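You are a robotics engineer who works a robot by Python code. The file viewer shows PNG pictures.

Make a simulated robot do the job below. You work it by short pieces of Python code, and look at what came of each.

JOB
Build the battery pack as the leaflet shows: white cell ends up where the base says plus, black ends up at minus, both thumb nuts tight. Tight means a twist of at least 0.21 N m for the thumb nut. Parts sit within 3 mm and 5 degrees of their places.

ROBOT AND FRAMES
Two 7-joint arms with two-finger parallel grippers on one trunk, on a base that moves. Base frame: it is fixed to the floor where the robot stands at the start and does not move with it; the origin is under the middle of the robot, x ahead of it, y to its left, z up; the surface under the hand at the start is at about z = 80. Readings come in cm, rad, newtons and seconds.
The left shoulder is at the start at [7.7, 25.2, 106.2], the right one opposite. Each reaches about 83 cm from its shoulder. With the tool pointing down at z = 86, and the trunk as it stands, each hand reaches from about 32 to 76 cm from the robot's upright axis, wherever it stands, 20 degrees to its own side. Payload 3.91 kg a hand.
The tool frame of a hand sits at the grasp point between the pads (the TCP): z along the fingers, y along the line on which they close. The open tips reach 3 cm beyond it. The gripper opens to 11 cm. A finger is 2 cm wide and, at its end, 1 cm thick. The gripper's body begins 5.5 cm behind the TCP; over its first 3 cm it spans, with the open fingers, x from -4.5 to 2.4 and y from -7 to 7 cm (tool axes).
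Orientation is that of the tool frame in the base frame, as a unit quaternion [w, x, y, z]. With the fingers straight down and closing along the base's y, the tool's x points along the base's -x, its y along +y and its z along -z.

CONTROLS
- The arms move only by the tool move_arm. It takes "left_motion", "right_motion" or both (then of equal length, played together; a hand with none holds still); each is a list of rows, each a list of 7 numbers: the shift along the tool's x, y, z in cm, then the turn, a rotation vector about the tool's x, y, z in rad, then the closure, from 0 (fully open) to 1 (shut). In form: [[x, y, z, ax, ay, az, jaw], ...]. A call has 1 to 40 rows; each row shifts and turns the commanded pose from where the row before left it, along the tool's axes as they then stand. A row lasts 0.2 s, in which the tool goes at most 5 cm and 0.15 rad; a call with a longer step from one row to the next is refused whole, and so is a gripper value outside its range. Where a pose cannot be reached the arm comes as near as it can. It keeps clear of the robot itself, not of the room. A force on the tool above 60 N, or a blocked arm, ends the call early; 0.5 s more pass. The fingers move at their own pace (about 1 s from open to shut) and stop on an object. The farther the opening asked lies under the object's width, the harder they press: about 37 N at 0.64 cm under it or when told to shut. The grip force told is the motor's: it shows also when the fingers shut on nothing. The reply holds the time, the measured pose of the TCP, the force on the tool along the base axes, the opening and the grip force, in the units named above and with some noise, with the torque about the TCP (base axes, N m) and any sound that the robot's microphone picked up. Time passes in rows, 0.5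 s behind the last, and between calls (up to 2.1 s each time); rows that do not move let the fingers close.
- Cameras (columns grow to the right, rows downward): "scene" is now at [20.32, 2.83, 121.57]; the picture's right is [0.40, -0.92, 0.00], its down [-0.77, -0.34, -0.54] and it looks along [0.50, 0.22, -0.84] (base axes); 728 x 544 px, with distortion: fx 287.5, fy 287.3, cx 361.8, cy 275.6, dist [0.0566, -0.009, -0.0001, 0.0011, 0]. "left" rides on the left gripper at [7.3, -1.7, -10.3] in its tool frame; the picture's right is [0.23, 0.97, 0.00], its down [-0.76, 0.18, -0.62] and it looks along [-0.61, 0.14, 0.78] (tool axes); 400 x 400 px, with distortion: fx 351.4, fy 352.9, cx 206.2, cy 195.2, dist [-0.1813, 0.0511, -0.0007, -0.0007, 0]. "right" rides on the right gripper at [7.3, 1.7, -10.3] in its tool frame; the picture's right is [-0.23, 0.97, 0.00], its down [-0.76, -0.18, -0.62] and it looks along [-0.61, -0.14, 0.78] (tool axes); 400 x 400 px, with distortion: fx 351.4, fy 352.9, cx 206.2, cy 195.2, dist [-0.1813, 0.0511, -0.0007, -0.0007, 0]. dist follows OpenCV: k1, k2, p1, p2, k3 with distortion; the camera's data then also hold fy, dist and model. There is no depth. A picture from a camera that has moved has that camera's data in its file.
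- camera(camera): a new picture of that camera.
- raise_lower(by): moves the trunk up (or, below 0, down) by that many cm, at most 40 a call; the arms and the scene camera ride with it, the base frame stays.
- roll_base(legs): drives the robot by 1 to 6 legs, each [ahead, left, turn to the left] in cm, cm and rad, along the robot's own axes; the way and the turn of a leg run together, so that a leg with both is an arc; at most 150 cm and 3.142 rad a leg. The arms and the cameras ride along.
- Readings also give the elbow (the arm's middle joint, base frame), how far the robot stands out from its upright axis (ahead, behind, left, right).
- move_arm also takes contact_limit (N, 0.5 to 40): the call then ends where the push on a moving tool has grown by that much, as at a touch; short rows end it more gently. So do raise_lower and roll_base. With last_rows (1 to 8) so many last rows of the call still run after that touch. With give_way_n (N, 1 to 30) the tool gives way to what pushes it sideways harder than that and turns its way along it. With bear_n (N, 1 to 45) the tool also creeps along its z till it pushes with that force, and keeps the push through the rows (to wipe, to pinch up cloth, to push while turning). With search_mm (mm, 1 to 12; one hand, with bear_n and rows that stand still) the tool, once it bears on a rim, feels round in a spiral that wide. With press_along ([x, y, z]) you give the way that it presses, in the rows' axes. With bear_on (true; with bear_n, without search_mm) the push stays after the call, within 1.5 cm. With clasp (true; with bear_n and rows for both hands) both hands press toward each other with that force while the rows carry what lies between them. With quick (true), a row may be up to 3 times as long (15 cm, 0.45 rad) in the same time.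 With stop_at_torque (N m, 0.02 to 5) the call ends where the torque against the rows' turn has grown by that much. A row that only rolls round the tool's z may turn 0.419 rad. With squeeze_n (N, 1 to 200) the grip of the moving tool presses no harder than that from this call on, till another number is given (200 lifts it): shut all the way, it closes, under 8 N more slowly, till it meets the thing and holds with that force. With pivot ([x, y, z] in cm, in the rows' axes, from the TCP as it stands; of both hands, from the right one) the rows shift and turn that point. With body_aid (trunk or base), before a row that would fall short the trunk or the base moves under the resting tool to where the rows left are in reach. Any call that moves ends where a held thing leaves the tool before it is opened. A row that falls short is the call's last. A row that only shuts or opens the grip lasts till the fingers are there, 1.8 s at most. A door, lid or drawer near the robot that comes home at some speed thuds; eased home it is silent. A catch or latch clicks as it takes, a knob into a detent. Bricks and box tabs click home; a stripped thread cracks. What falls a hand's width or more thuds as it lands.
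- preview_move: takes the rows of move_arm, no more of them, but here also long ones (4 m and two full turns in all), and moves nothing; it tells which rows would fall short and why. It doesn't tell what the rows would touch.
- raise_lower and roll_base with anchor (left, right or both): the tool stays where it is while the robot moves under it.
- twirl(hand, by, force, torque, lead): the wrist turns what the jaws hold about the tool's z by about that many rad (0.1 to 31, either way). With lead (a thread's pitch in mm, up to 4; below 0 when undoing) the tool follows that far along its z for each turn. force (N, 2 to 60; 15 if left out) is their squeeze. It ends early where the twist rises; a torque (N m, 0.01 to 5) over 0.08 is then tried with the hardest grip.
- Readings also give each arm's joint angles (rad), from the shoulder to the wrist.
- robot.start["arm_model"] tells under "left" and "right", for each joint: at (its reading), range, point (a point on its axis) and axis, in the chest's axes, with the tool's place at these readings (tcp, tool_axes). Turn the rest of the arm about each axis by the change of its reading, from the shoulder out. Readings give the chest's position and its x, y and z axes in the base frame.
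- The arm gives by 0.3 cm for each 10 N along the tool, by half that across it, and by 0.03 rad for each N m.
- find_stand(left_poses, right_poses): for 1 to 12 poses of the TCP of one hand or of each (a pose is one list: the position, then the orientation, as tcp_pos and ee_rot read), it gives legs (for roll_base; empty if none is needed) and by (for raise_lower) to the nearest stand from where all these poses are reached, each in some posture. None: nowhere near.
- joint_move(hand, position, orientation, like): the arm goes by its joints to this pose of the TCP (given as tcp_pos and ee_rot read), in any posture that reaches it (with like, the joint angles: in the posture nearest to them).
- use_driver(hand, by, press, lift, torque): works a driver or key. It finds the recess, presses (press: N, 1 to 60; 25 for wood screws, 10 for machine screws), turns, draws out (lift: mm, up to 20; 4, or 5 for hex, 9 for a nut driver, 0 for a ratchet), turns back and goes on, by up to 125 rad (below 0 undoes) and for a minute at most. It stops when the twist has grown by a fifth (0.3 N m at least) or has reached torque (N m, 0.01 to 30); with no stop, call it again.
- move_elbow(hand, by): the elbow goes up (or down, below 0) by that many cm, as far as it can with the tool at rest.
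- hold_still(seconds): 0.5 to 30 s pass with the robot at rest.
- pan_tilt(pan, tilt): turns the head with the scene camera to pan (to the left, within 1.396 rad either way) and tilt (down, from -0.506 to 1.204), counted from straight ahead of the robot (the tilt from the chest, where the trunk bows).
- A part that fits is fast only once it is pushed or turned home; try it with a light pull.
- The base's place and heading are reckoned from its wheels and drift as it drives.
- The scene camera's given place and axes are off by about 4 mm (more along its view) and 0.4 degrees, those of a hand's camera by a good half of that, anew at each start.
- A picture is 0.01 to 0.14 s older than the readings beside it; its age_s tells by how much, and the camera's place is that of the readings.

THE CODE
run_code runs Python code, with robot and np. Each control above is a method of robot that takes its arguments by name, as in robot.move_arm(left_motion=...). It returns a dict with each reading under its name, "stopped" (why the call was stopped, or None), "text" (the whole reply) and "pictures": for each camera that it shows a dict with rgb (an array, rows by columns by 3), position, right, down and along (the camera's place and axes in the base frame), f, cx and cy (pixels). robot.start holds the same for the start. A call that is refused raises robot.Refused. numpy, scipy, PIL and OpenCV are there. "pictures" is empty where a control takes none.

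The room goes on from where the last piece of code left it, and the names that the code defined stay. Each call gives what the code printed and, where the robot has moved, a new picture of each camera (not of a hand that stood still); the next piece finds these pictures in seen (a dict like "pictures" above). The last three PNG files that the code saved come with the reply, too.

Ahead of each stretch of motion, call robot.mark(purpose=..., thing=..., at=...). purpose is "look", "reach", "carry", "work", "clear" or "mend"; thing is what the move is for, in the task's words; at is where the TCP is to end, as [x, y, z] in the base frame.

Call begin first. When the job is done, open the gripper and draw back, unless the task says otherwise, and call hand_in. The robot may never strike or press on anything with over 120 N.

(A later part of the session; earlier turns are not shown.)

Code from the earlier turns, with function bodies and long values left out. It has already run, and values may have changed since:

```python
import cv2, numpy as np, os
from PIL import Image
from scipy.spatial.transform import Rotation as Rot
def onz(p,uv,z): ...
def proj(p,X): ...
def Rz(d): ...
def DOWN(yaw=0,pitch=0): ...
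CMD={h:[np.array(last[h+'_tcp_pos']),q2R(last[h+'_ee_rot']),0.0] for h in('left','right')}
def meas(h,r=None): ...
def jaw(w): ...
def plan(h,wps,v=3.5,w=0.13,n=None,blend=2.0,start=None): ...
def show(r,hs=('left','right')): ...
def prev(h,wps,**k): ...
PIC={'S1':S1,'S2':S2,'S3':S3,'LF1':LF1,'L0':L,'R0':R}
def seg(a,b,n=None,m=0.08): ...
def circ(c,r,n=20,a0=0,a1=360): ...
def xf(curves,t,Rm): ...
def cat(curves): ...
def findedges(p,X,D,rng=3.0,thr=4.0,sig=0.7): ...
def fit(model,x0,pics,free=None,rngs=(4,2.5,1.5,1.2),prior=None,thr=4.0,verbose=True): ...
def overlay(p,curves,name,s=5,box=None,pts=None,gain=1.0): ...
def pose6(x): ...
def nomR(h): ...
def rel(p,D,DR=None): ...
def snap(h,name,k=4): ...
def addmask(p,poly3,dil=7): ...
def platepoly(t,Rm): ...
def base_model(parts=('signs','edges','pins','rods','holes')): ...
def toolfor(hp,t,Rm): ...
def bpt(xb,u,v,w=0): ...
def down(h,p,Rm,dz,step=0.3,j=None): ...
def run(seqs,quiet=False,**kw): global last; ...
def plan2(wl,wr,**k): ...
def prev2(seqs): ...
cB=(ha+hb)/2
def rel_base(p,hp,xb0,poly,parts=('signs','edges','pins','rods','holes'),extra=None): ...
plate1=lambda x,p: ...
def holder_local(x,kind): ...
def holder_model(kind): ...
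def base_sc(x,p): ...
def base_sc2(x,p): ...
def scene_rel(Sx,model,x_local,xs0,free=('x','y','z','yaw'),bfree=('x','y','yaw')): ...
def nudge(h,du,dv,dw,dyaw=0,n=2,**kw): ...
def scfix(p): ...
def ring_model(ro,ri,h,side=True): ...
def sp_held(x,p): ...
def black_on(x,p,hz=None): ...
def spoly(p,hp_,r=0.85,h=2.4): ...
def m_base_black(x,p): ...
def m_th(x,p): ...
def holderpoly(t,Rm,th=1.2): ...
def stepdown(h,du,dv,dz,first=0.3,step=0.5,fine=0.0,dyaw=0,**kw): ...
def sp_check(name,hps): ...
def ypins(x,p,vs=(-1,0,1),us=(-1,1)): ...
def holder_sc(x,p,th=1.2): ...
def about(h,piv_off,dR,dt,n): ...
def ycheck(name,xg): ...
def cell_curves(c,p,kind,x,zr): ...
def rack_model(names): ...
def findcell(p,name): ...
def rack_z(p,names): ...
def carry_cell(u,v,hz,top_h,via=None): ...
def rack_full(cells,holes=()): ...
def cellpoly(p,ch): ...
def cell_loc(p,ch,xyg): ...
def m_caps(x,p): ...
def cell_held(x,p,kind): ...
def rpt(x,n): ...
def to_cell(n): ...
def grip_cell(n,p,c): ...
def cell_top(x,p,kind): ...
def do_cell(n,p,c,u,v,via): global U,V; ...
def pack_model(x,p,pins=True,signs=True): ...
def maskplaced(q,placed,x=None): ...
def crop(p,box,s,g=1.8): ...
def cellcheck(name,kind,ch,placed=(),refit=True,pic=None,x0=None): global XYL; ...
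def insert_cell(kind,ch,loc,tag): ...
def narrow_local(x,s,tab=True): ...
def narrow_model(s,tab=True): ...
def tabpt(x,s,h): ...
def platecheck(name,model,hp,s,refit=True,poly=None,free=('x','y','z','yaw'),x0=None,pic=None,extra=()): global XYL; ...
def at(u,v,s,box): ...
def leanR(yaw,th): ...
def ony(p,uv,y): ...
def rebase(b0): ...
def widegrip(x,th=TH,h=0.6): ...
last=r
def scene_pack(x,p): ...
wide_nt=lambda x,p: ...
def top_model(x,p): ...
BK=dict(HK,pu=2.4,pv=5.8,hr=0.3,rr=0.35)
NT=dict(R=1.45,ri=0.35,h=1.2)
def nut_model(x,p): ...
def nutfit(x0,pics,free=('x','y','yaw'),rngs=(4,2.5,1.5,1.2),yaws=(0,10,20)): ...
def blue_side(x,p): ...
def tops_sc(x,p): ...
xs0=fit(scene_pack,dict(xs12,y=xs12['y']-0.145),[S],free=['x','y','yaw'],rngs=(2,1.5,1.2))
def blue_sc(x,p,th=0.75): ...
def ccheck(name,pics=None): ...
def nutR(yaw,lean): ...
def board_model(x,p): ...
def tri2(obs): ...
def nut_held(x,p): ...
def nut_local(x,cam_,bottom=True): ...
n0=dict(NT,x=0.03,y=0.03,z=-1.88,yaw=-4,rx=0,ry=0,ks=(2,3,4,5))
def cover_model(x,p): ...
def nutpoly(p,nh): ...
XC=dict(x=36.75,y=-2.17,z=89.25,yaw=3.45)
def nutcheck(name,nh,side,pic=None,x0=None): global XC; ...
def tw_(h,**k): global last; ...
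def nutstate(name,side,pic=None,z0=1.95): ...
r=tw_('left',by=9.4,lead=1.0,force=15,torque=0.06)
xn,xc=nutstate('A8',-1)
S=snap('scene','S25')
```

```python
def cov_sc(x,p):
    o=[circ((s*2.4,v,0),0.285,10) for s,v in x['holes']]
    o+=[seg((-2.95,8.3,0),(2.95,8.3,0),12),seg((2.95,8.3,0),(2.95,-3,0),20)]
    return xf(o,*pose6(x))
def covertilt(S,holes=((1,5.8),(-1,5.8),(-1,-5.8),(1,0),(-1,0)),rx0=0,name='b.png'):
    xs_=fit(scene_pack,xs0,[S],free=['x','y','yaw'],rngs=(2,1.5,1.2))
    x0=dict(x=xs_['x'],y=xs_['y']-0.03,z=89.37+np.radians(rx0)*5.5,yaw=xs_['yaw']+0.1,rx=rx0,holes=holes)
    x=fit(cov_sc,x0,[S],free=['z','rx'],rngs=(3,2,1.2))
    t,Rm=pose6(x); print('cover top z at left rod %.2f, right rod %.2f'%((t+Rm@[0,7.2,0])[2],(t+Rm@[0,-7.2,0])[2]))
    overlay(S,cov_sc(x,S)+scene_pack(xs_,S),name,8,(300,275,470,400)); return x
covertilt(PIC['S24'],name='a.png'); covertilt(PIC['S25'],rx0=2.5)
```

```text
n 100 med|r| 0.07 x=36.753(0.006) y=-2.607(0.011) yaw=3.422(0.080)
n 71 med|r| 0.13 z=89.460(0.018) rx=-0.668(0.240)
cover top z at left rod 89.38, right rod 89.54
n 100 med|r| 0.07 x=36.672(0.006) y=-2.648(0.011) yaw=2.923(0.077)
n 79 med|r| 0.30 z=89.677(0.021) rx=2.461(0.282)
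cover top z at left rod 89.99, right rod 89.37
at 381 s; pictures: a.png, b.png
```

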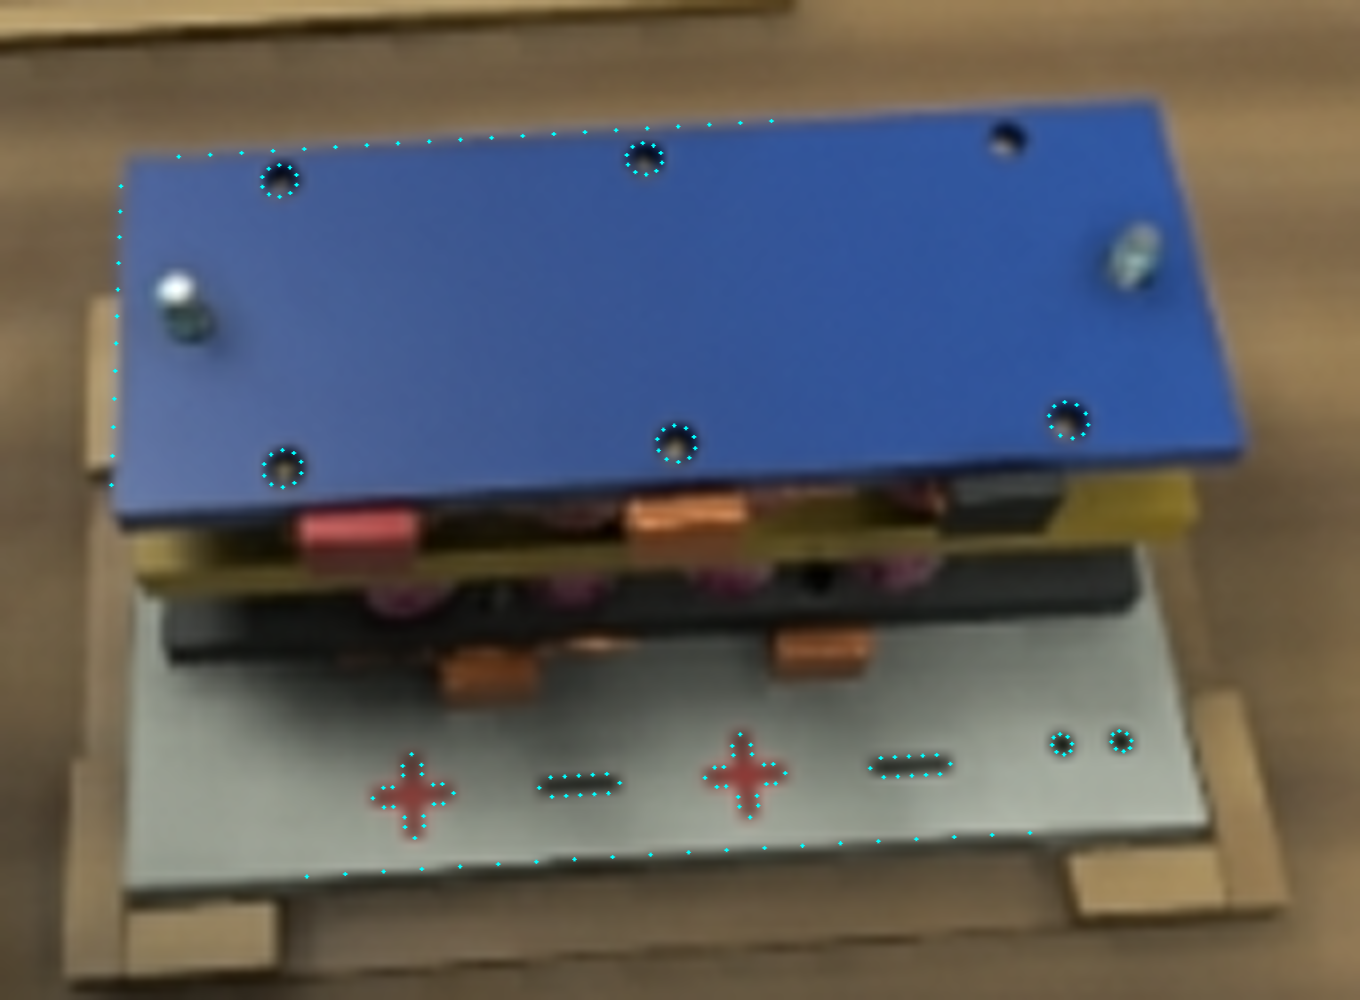

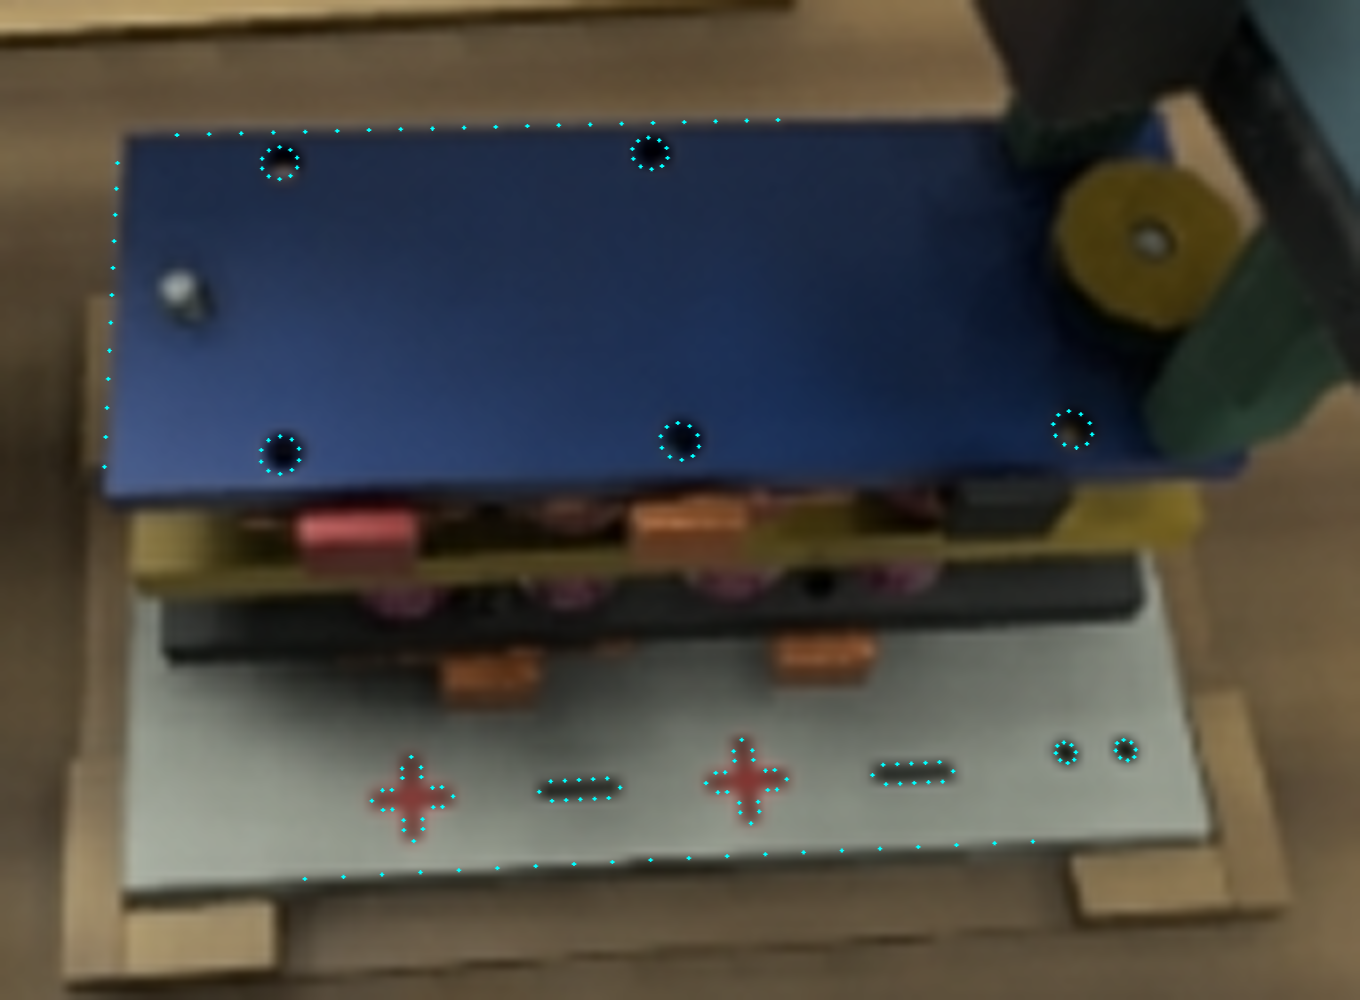

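```python
robot.mark(purpose='mend',thing='thumb nut',at=[36.9,-9.3,92.7])
p=PIC['A8']; d=p['TR'].T@(pose6(xn)[0]-p['T']); print(d)
def roll_rows(a,j,step=0.4):
    n=int(np.ceil(abs(a)/step))+1; w=np.ones(n); w[0]=w[-1]=0.5; w*=a/w.sum()
    return [[0,0,0,0,0,float(x),j] for x in w]
def rawrun(h,rows,**kw):
    global last
    r=robot.move_arm(**{h+'_motion':rows},**kw); last=r
    P_,Rm,j=CMD[h]
    for row in rows: P_=P_+Rm@np.array(row[:3]); Rm=Rm@Rot.from_rotvec(row[3:6]).as_matrix(); j=row[6]
    if r['stopped']:
        m=meas(h); a=Rot.from_matrix(Rm.T@m[1]).as_rotvec()[2]
        ym=np.arctan2(-m[1][1,0],-m[1][0,0]); yc=np.arctan2(-Rm[1,0],-Rm[0,0]); Rm=Rm@Rz(-np.degrees(ym-yc))
    CMD[h]=[P_,Rm,j]; show(r,(h,)); return r
jg=jaw(2.3)
rows=[[d[0]*0.8,0,0.15,0,0,0,jaw(3.2)],[0,0,0,0,0,0,jg],[0,0,0,0,0,0,jg]]+roll_rows(-5.3,jg)
print(robot.preview_move(left_motion=rows)['text'])
r=rawrun('left',rows)
S=snap('scene','S26'); covertilt(S,rx0=0.3)
```

```text
[-0.11  0.01  2.1 ]
every row is in reach
left t 384.7 pos [36.79 -9.48 92.58] err [-0.22  0.01  0.19] rerr(deg) [0.37 0.34 0.2 ] F [-0.2, 0.3, 0.6] M [-0.14, -0.05, -0.07] open 2.57 grip 14.2
  | left joints allow a turn about the tool's z of: [5.585, -0.349]
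n 100 med|r| 0.07 x=36.661(0.006) y=-2.653(0.011) yaw=2.900(0.077)
n 77 med|r| 0.12 z=89.463(0.019) rx=0.818(0.242)
cover top z at left rod 89.57, right rod 89.36
at 385 s; pictures: scene, left, b.png
```

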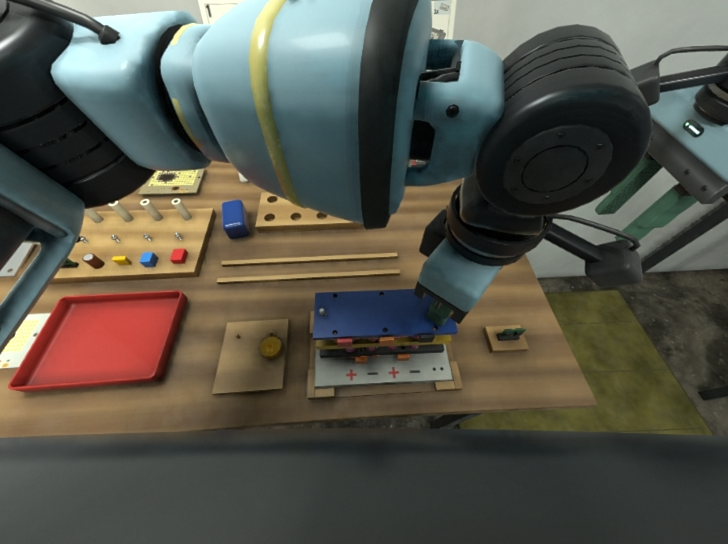

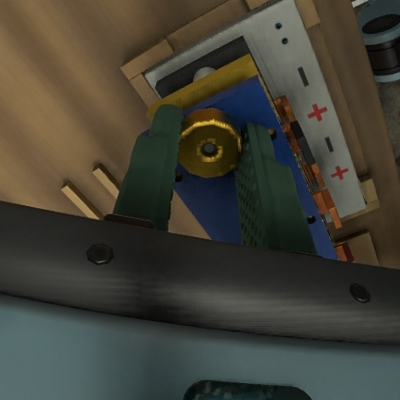

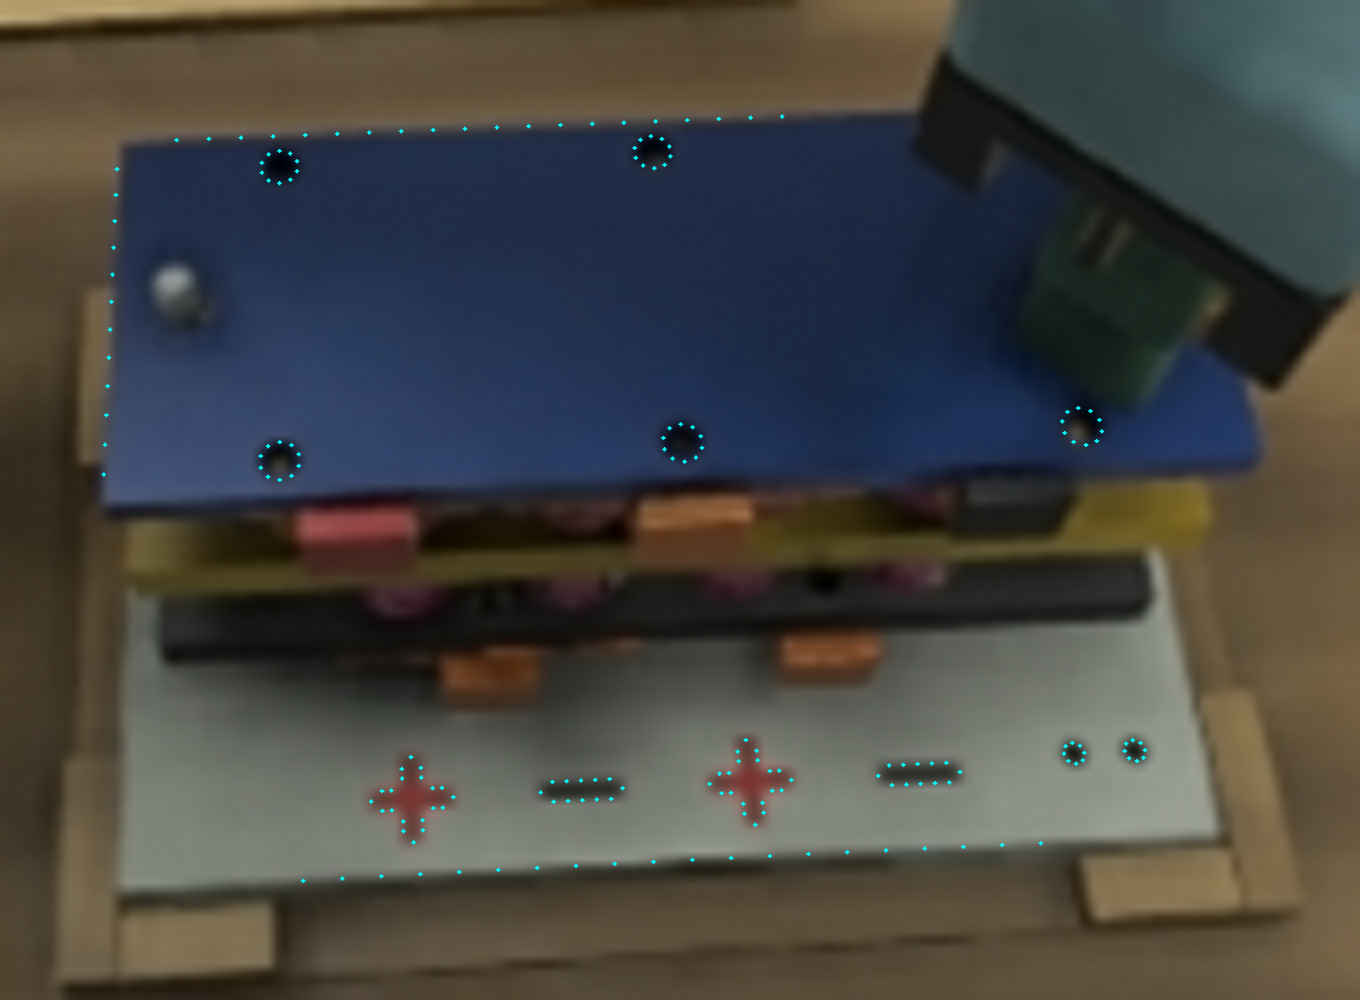

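```python
jo=jaw(3.7)
rows=[[0,0,0,0,0,0,jo]]+roll_rows(3.0,jo)+[[0,0,-0.05,0,0,0,jg],[0,0,0,0,0,0,jg]]+roll_rows(-3.0,jg)
r=rawrun('left',rows)
S=snap('scene','S27'); covertilt(S,rx0=0.0)
```

```text
left t 390.3 pos [36.82 -9.44 92.55] err [-0.18  0.05  0.11] rerr(deg) [0.17 0.5  0.05] F [-0.7, -2.3, -1.0] M [-0.03, -0.02, -0.05] open 2.57 grip 15.4
  | left joints allow a turn about the tool's z of: [5.585, -0.349]
n 100 med|r| 0.07 x=36.661(0.005) y=-2.663(0.010) yaw=2.913(0.075)
n 76 med|r| 0.21 z=89.483(0.020) rx=0.069(0.288)
cover top z at left rod 89.49, right rod 89.47
at 390 s; pictures: scene, b.png
```

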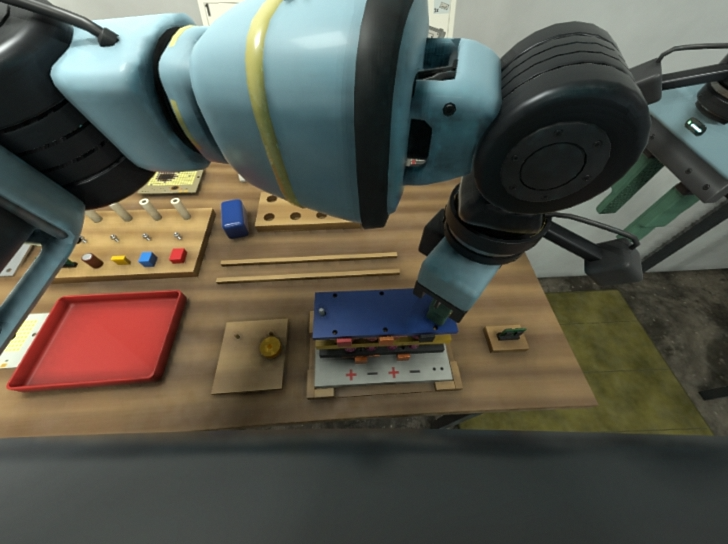

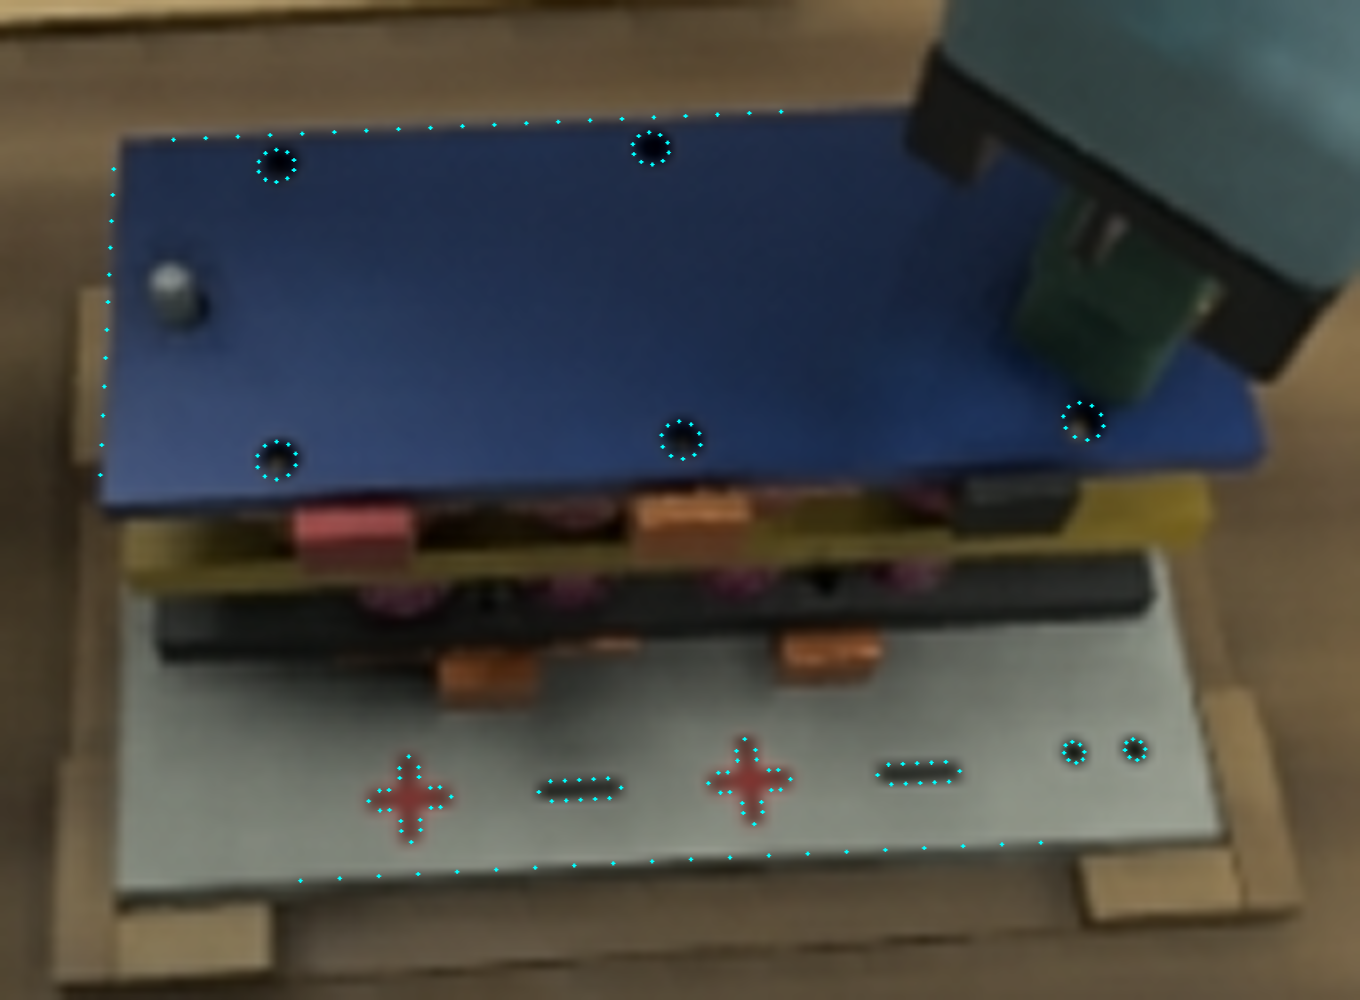

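```python
for nm,rx0 in(('S24',0),('S25',2.8),('S26',0.8),('S27',0)):
    S=PIC[nm]; xs_=fit(scene_pack,xs0,[S],free=['x','y','yaw'],rngs=(2,1.5,1.2),verbose=False)
    m=lambda x,p:xf([circ((s*2.4,v,0),0.285,16) for s,v in((1,5.8),(-1,5.8),(-1,-5.8),(1,0),(-1,0))],*pose6(x))
    x=fit(m,dict(x=xs_['x'],y=xs_['y']-0.03,z=89.4+np.radians(rx0)*5,yaw=xs_['yaw']+0.1,rx=rx0),[S],free=['x','y','z','yaw','rx'],rngs=(2,1.2))
    t,Rm=pose6(x); tb,Rb=pose6(xs_); print(nm,[Rb.T@(t+Rm@[0,v,0]-tb) for v in(7.2,-7.2)])
p=snap('left','A9')
Image.fromarray(crop(p,(120,0,400,270),4,1.5)).save('a.png')
```

```text
n 67 med|r| 0.05 x=36.791(0.022) y=-2.664(0.008) z=89.399(0.047) yaw=3.565(0.179) rx=-0.270(0.442)
S24 [array([0.02, 7.14, 7.7 ]), array([ 0.05, -7.26,  7.77])]
n 75 med|r| 0.27 x=36.731(0.035) y=-2.731(0.018) z=89.641(0.072) yaw=2.922(0.371) rx=2.949(0.873)
S25 [array([0.05, 7.1 , 8.35]), array([ 0.05, -7.28,  7.61])]
n 75 med|r| 0.16 x=36.676(0.026) y=-2.686(0.009) z=89.482(0.054) yaw=2.594(0.243) rx=0.101(0.578)
S26 [array([0.05, 7.17, 7.83]), array([-0.03, -7.23,  7.8 ])]
n 74 med|r| 0.24 x=36.691(0.030) y=-2.730(0.012) z=89.468(0.060) yaw=3.102(0.269) rx=0.699(0.704)
S27 [array([0.  , 7.13, 7.89]), array([ 0.05, -7.27,  7.72])]
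A9 T [36.85 -9.35 92.66] T-cmd [-0.15  0.14  0.22] rot [0.16 0.54 0.27] T-tcp [0.03 0.09 0.11]
at 390 s; pictures: a.png
```

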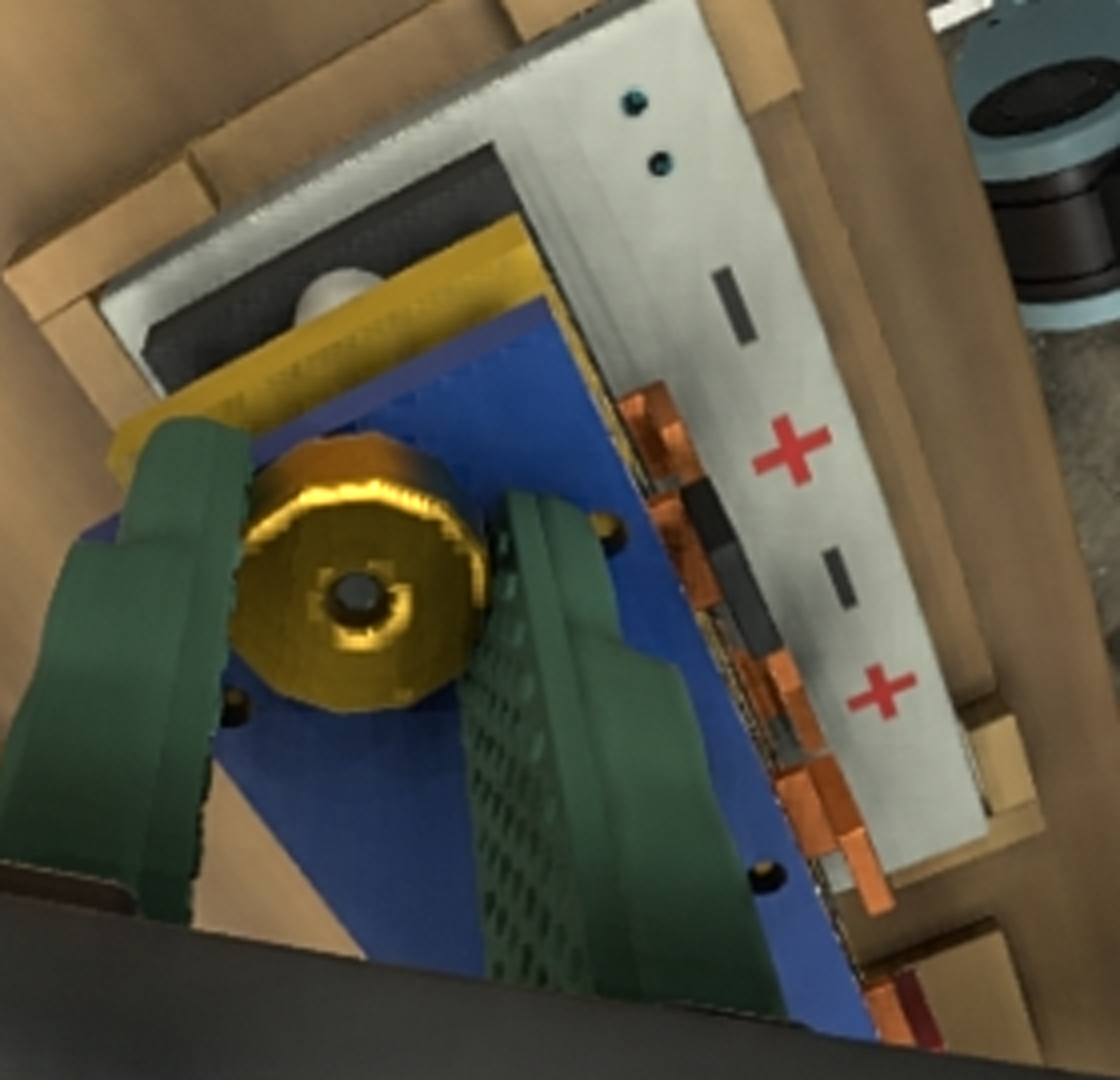

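```python
pa=PIC['A2']
xB2=nutfit(dict(NT,x=34.95,y=12.95,z=81.85,yaw=-1.5,ks=(2,3,4)),[pa],free=('x','y','yaw'),rngs=(4,2.5,1.2),yaws=(0,))
peg=tri2([(PIC['A2'],(232.0,223.5),0),(PIC['A1'],(235.3,169.5),np.array([-0.13,0,0])),(PIC['d4'],(208+627/7-0.5,95+343/7-0.5),np.array([0,-0.145,0]))]); print('peg top',peg)
print('peg foot',onz(pa,np.array([232.2,212.5]),80.15),onz(PIC['A1'],np.array([235.0,162.0]),80.15))
for zz in(81.2,81.4): print(onz(pa,np.array([232.0,223.5]),zz))
pf=onz(pa,np.array([232.2,212.8]),80.15); cB=pose6(xB2)[0]
for yaw in(48,51,55,58):
    R_=DOWN(yaw); d=R_.T@(pf-cB); print(yaw,'peg in tool',d[:2],'corner',cB+R_@[2.4,-7,0],'cover corner',bpt(dict(XC,x=36.62,y=-2.2,yaw=3.0),2.95,8.3,0))
```

```text
Traceback (most recent call last):
  File "code156", line 2, in <module>
    xB2=nutfit(dict(NT,x=34.95,y=12.95,z=81.85,yaw=-1.5,ks=(2,3,4)),[pa],free=('x','y','yaw'),rngs=(4,2.5,1.2),yaws=(0,))
  File "code131", line 18, in nutfit
    print('score %.1f'%best[0],{k:round(v,3) for k,v in best[1].items()}); return best[1]
                                  ~~~~~^^^^^
TypeError: type tuple doesn't define __round__ method
at 390 s; pictures: none, as the robot has not moved
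```

```python
def nutfit(x0,pics,free=('x','y','yaw'),rngs=(4,2.5,1.5,1.2),yaws=(0,10,20)):
    best=None
    for dy in yaws:
        y0=x0['yaw']+dy; az=np.degrees(np.arctan2(*(pics[0]['position']-pose6(x0)[0])[1::-1])); k0=int(np.round((az-y0)/30))
        x=fit(nut_model,dict(x0,yaw=y0,ks=(k0-1,k0,k0+1)),pics,free=list(free),rngs=rngs,verbose=False,thr=2.5); sc=0
        for q in pics:
            e,n,ok=findedges(q,*cat(nut_model(x,q)),rng=1.2,thr=2.5); sc+=np.exp(-(((proj(q,cat(nut_model(x,q))[0])-e)*n).sum(1)[ok]/0.3)**2).sum()
        if best is None or sc>best[0]: best=(sc,x)
    print('score %.1f'%best[0],{k:round(v,3) for k,v in best[1].items() if k in('x','y','z','yaw')}); return best[1]
xB2=nutfit(dict(NT,x=34.95,y=12.95,z=81.85,yaw=-1.5),[pa],free=('x','y','yaw'),rngs=(4,2.5,1.2),yaws=(0,))
peg=tri2([(PIC['A2'],(232.0,223.5),0),(PIC['A1'],(235.3,169.5),np.array([-0.13,0,0])),(PIC['d4'],(208+627/7-0.5,95+343/7-0.5),np.array([0,-0.145,0]))]); print('peg top',peg)
print('peg foot',onz(pa,np.array([232.2,212.5]),80.15),onz(PIC['A1'],np.array([235.0,162.0]),80.15))
for zz in(81.2,81.4): print(onz(pa,np.array([232.0,223.5]),zz))
pf=onz(pa,np.array([232.2,212.8]),80.15); cB=pose6(xB2)[0]
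for yaw in(48,51,55,58):
    R_=DOWN(yaw); d=R_.T@(pf-cB); print(yaw,'peg in tool',d[:2],'corner',cB+R_@[2.4,-7,0],'cover corner',bpt(dict(XC,x=36.62,y=-2.2,yaw=3.0),2.95,8.3,0))
```

```text
score 43.5 {'x': 34.945, 'y': 12.99, 'z': 81.85, 'yaw': -1.366}
peg top [37.07 13.46 81.41]
peg foot [37.22 13.27 80.15] [37.36 13.29 80.15]
[37.21 13.29 81.2 ]
[37.12 13.44 81.4 ]
48 peg in tool [-1.72 -1.53] corner [38.54  6.52 81.85] cover corner [39.13  6.24 89.25]
51 peg in tool [-1.64 -1.62] corner [38.87  6.72 81.85] cover corner [39.13  6.24 89.25]
55 peg in tool [-1.52 -1.73] corner [39.3   7.01 81.85] cover corner [39.13  6.24 89.25]
58 peg in tool [-1.43 -1.81] corner [39.61  7.25 81.85] cover corner [39.13  6.24 89.25]
at 390 s; pictures: none, as the robot has not moved
```

```python
YB2=54
RB_=Rot.from_rotvec(np.radians([0.2,-0.3,0])).as_matrix()@DOWN(YB2)
HB=cB+[0.1,-0.15,5.0]
robot.mark(purpose='reach',thing='second thumb nut',at=list(cB+[0,0,2.0]))
p0,Rm,j=CMD['left']
wps=[(p0+[0,0,3.8],None,jaw(3.7)),(HB+[0,-0.3,9.0],RB_,jaw(3.7)),(HB,)]
prev('left',wps+[(HB-[0,0,3.3],)],v=3.6,blend=2.2)
s=[(p0,Rm,jaw(3.7))]*2+plan('left',wps,start=(p0,Rm,jaw(3.7)),v=3.6,blend=2.2)
print(min(P_[2] for P_,_,_ in s if -8<P_[1]<9))
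r=run({'left':s})
p=snap('left','B1')
x1=nutfit(xB2,[p],free=('x','y','yaw'),rngs=(6,4,2.5,1.5,1.2),yaws=(0,))
x1=nutfit(x1,[p],free=('x','y','z','yaw'),rngs=(2,1.2),yaws=(0,))
overlay(p,nut_model(x1,p),'a.png',6,(110,30,310,200),gain=1.5,pts=[pose6(x1)[0]+pf-cB+[0,0,1.1]])
S=snap('scene','S28'); covertilt(S)
```

```text
every row is in reach
95.92700898391381
left t 393.7 pos [34.78 12.91 87.07] err [-0.26  0.07  0.22] rerr(deg) [0.31 0.3  0.  ] F [0.8, 0.1, 0.3] M [0.01, -0.01, -0.01] open 3.66 grip 0.1
  | left joints allow a turn about the tool's z of: [5.585, -0.349]
B1 T [34.81 13.08 87.05] T-cmd [-0.24  0.24  0.2 ] rot [ 0.23  0.35 -0.04] T-tcp [ 0.03  0.17 -0.02]
score 27.7 {'x': 34.913, 'y': 13.205, 'z': 81.85, 'yaw': -4.319}
score 40.6 {'x': 34.959, 'y': 13.304, 'z': 81.604, 'yaw': -1.174}
n 99 med|r| 0.07 x=36.672(0.006) y=-2.657(0.011) yaw=2.946(0.079)
n 62 med|r| 0.12 z=89.484(0.017) rx=0.332(0.228)
cover top z at left rod 89.53, right rod 89.44
at 394 s; pictures: scene, left, a.png, b.png
```

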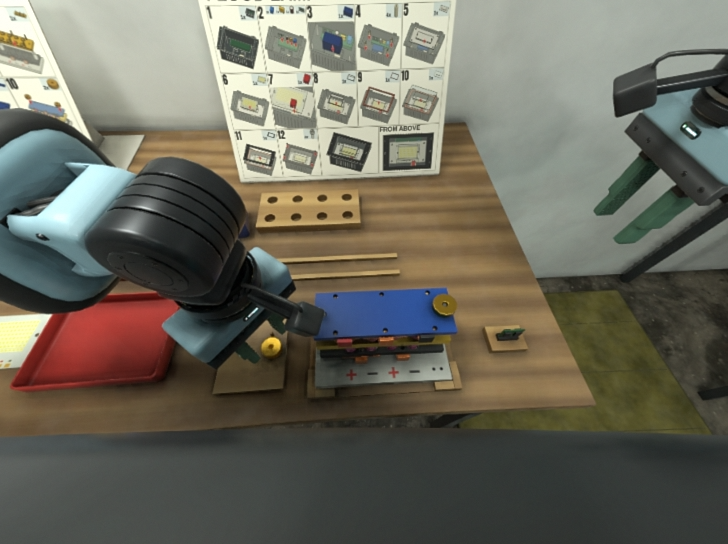

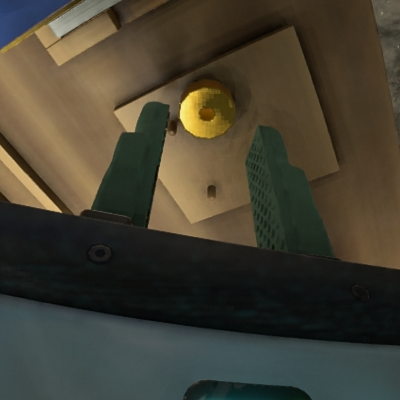

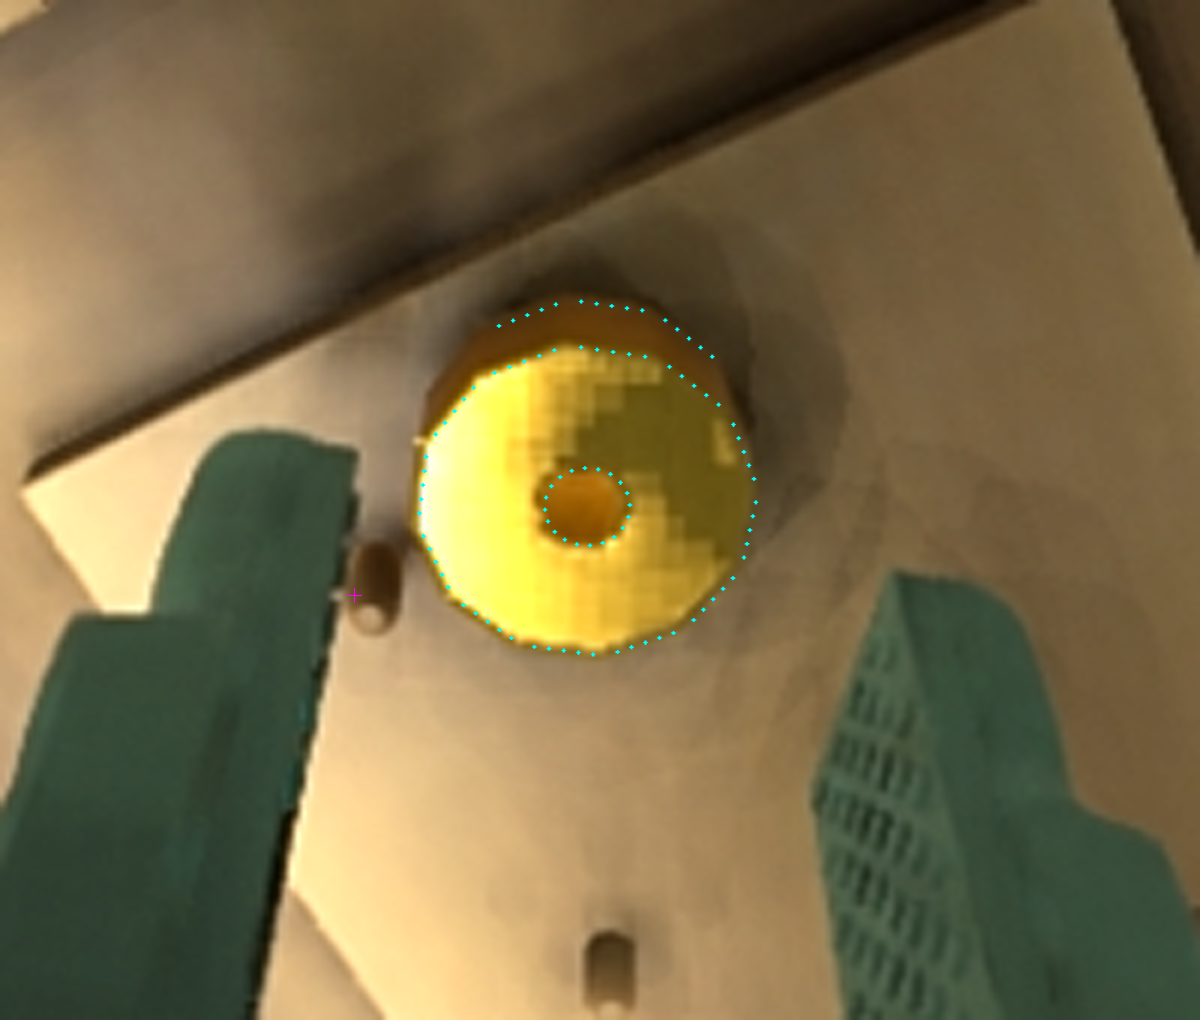

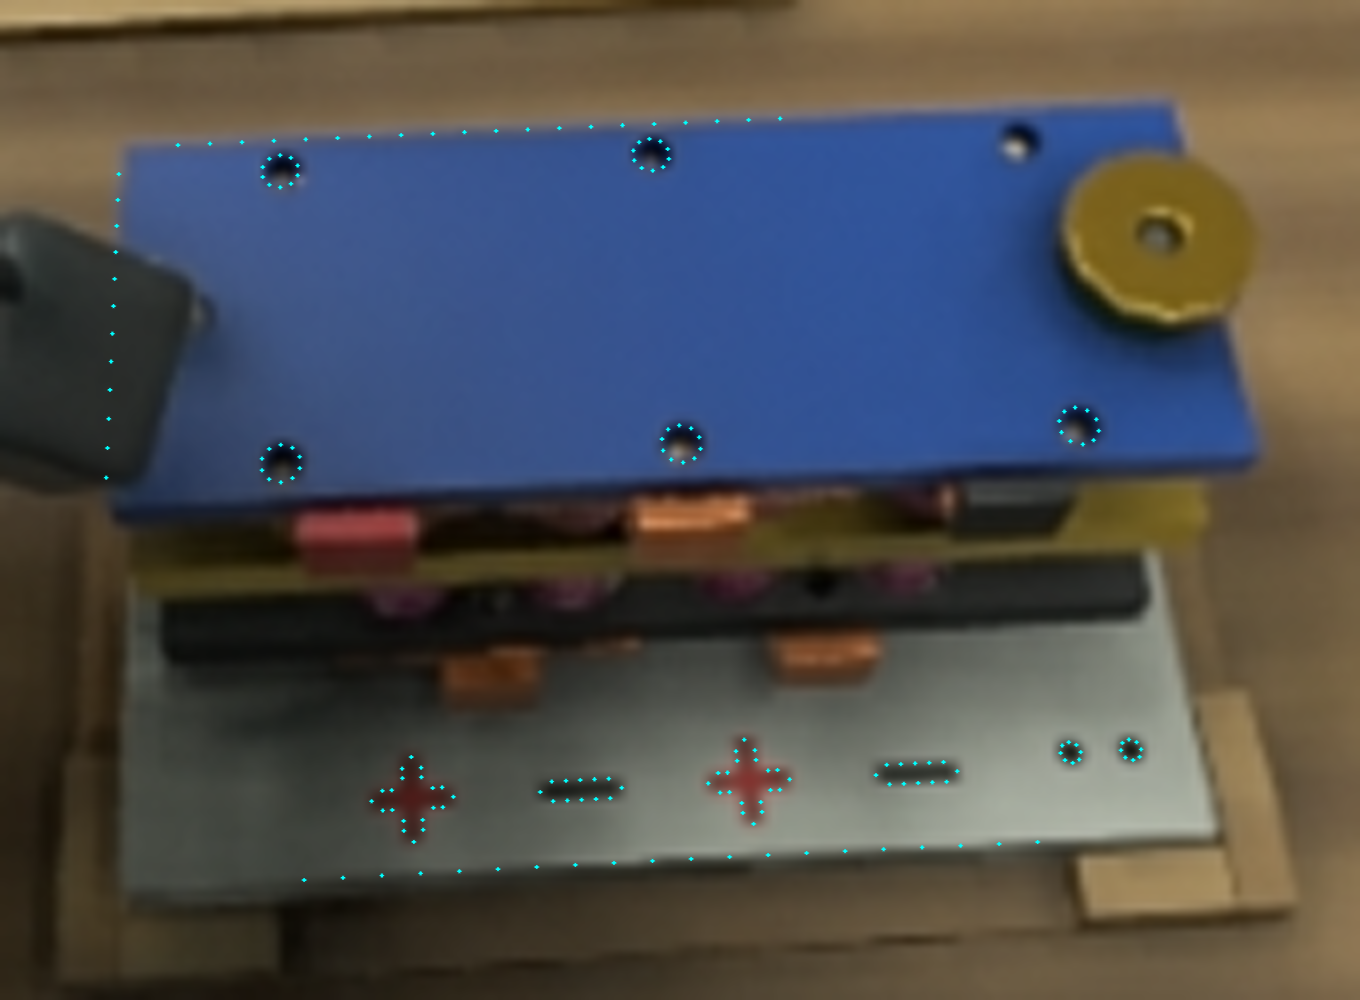

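```python
b0_=dict(x=34.7,y=15.55,z=80.2,yaw=3.6,a=10,b=9)
bA1=fit(board_model,b0_,[PIC['A1']],free=['x','y','z','yaw'],rngs=(6,4,2,1.2))
bA2=fit(board_model,b0_,[PIC['A2']],free=['x','y','z','yaw'],rngs=(6,4,2,1.2))
bB=fit(board_model,b0_,[p],free=['x','y','z','yaw'],rngs=(8,6,4,2,1.2))
loc=pose6(bA2)[1].T@(pose6(xB2)[0]-pose6(bA2)[0]); cB1=pose6(bB)[0]+pose6(bB)[1]@loc; print(loc,cB1)
x1=nutfit(dict(xB2,x=cB1[0],y=cB1[1],z=cB1[2]),[p],free=('x','y'),rngs=(1.5,1.2),yaws=(0,))
overlay(p,board_model(bB,p)+nut_model(dict(x1,x=cB1[0],y=cB1[1]),p),'a.png',5,(100,10,350,240),gain=1.3)
pg=onz(p,np.array([110+372/6-0.5,30+615/6-0.5]),cB1[2]-0.45); print('peg',pg, DOWN(YB2).T@(pg-cB1))
```

```text
n 60 med|r| 0.07 x=34.613(0.005) y=15.623(0.006) z=80.325(0.014) yaw=3.461(0.078)
n 42 med|r| 0.05 x=34.482(0.007) y=15.640(0.006) z=80.360(0.014) yaw=3.464(0.077)
n 74 med|r| 0.09 x=34.485(0.003) y=15.926(0.005) z=80.322(0.011) yaw=3.363(0.058)
[ 0.3  -2.67  1.49] [34.94 13.28 81.81]
score 34.2 {'x': 34.936, 'y': 13.229, 'z': np.float64(81.812), 'yaw': -1.366}
peg [37.08 13.63 81.36] [-1.54 -1.52  0.45]
at 394 s; pictures: a.png
```

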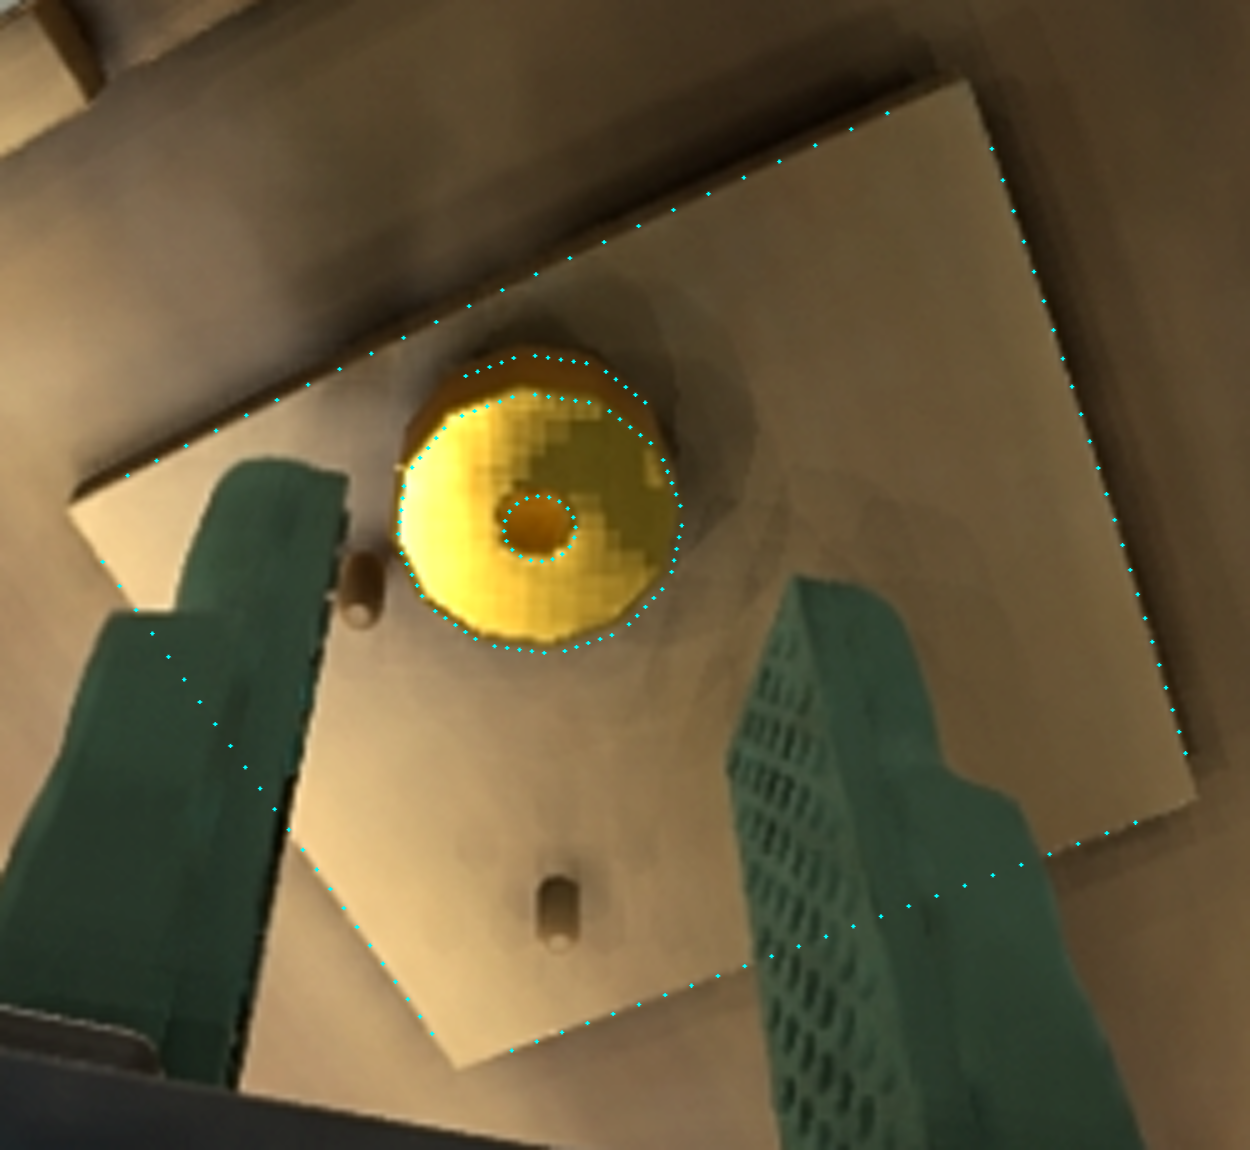

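```python
GB=np.array([34.935,13.24,81.77+2.03])
gp,gR=rel(p,GB,DOWN(YB2))
r=run({'left':plan('left',[(gp+[0,0,1.6],gR,jaw(3.5)),(gp,gR,jaw(3.3))],v=0.5)},contact_limit=5)
assert not r['stopped']
r=run({'left':[(gp,gR,jaw(1.9))]*2})
p=snap('left','B2')
nh=fit(nut_held,dict(n0,z=-2.03,yaw=3),[p],free=['x','y','z','yaw'],rngs=(4,3,2,1.2),thr=2.5)
overlay(p,nut_held(nh,p),'a.png',gain=1.3)
```

```text
left t 395.9 pos [35.05 13.16 83.93] err [-0.12  0.16  0.33] rerr(deg) [ 0.13  0.29 -0.04] F [-0.2, 0.3, 0.8] M [0.02, -0.01, 0.01] open 3.28 grip 0.0
  | left joints allow a turn about the tool's z of: [5.585, -0.349]
left t 396.8 pos [35.05 13.16 83.93] err [-0.12  0.16  0.33] rerr(deg) [ 0.13  0.29 -0.04] F [-0.6, 0.4, 0.3] M [0.0, 0.0, 0.03] open 2.52 grip 36.3
  | left joints allow a turn about the tool's z of: [5.585, -0.349]
B2 T [35.06 13.22 83.9 ] T-cmd [-0.11  0.22  0.3 ] rot [ 0.19  0.32 -0.02] T-tcp [ 0.01  0.06 -0.03]
n 77 med|r| 0.14 x=0.007(0.004) y=0.150(0.012) z=-2.122(0.023) yaw=6.255(0.768)
at 397 s; pictures: scene, left, a.png
```

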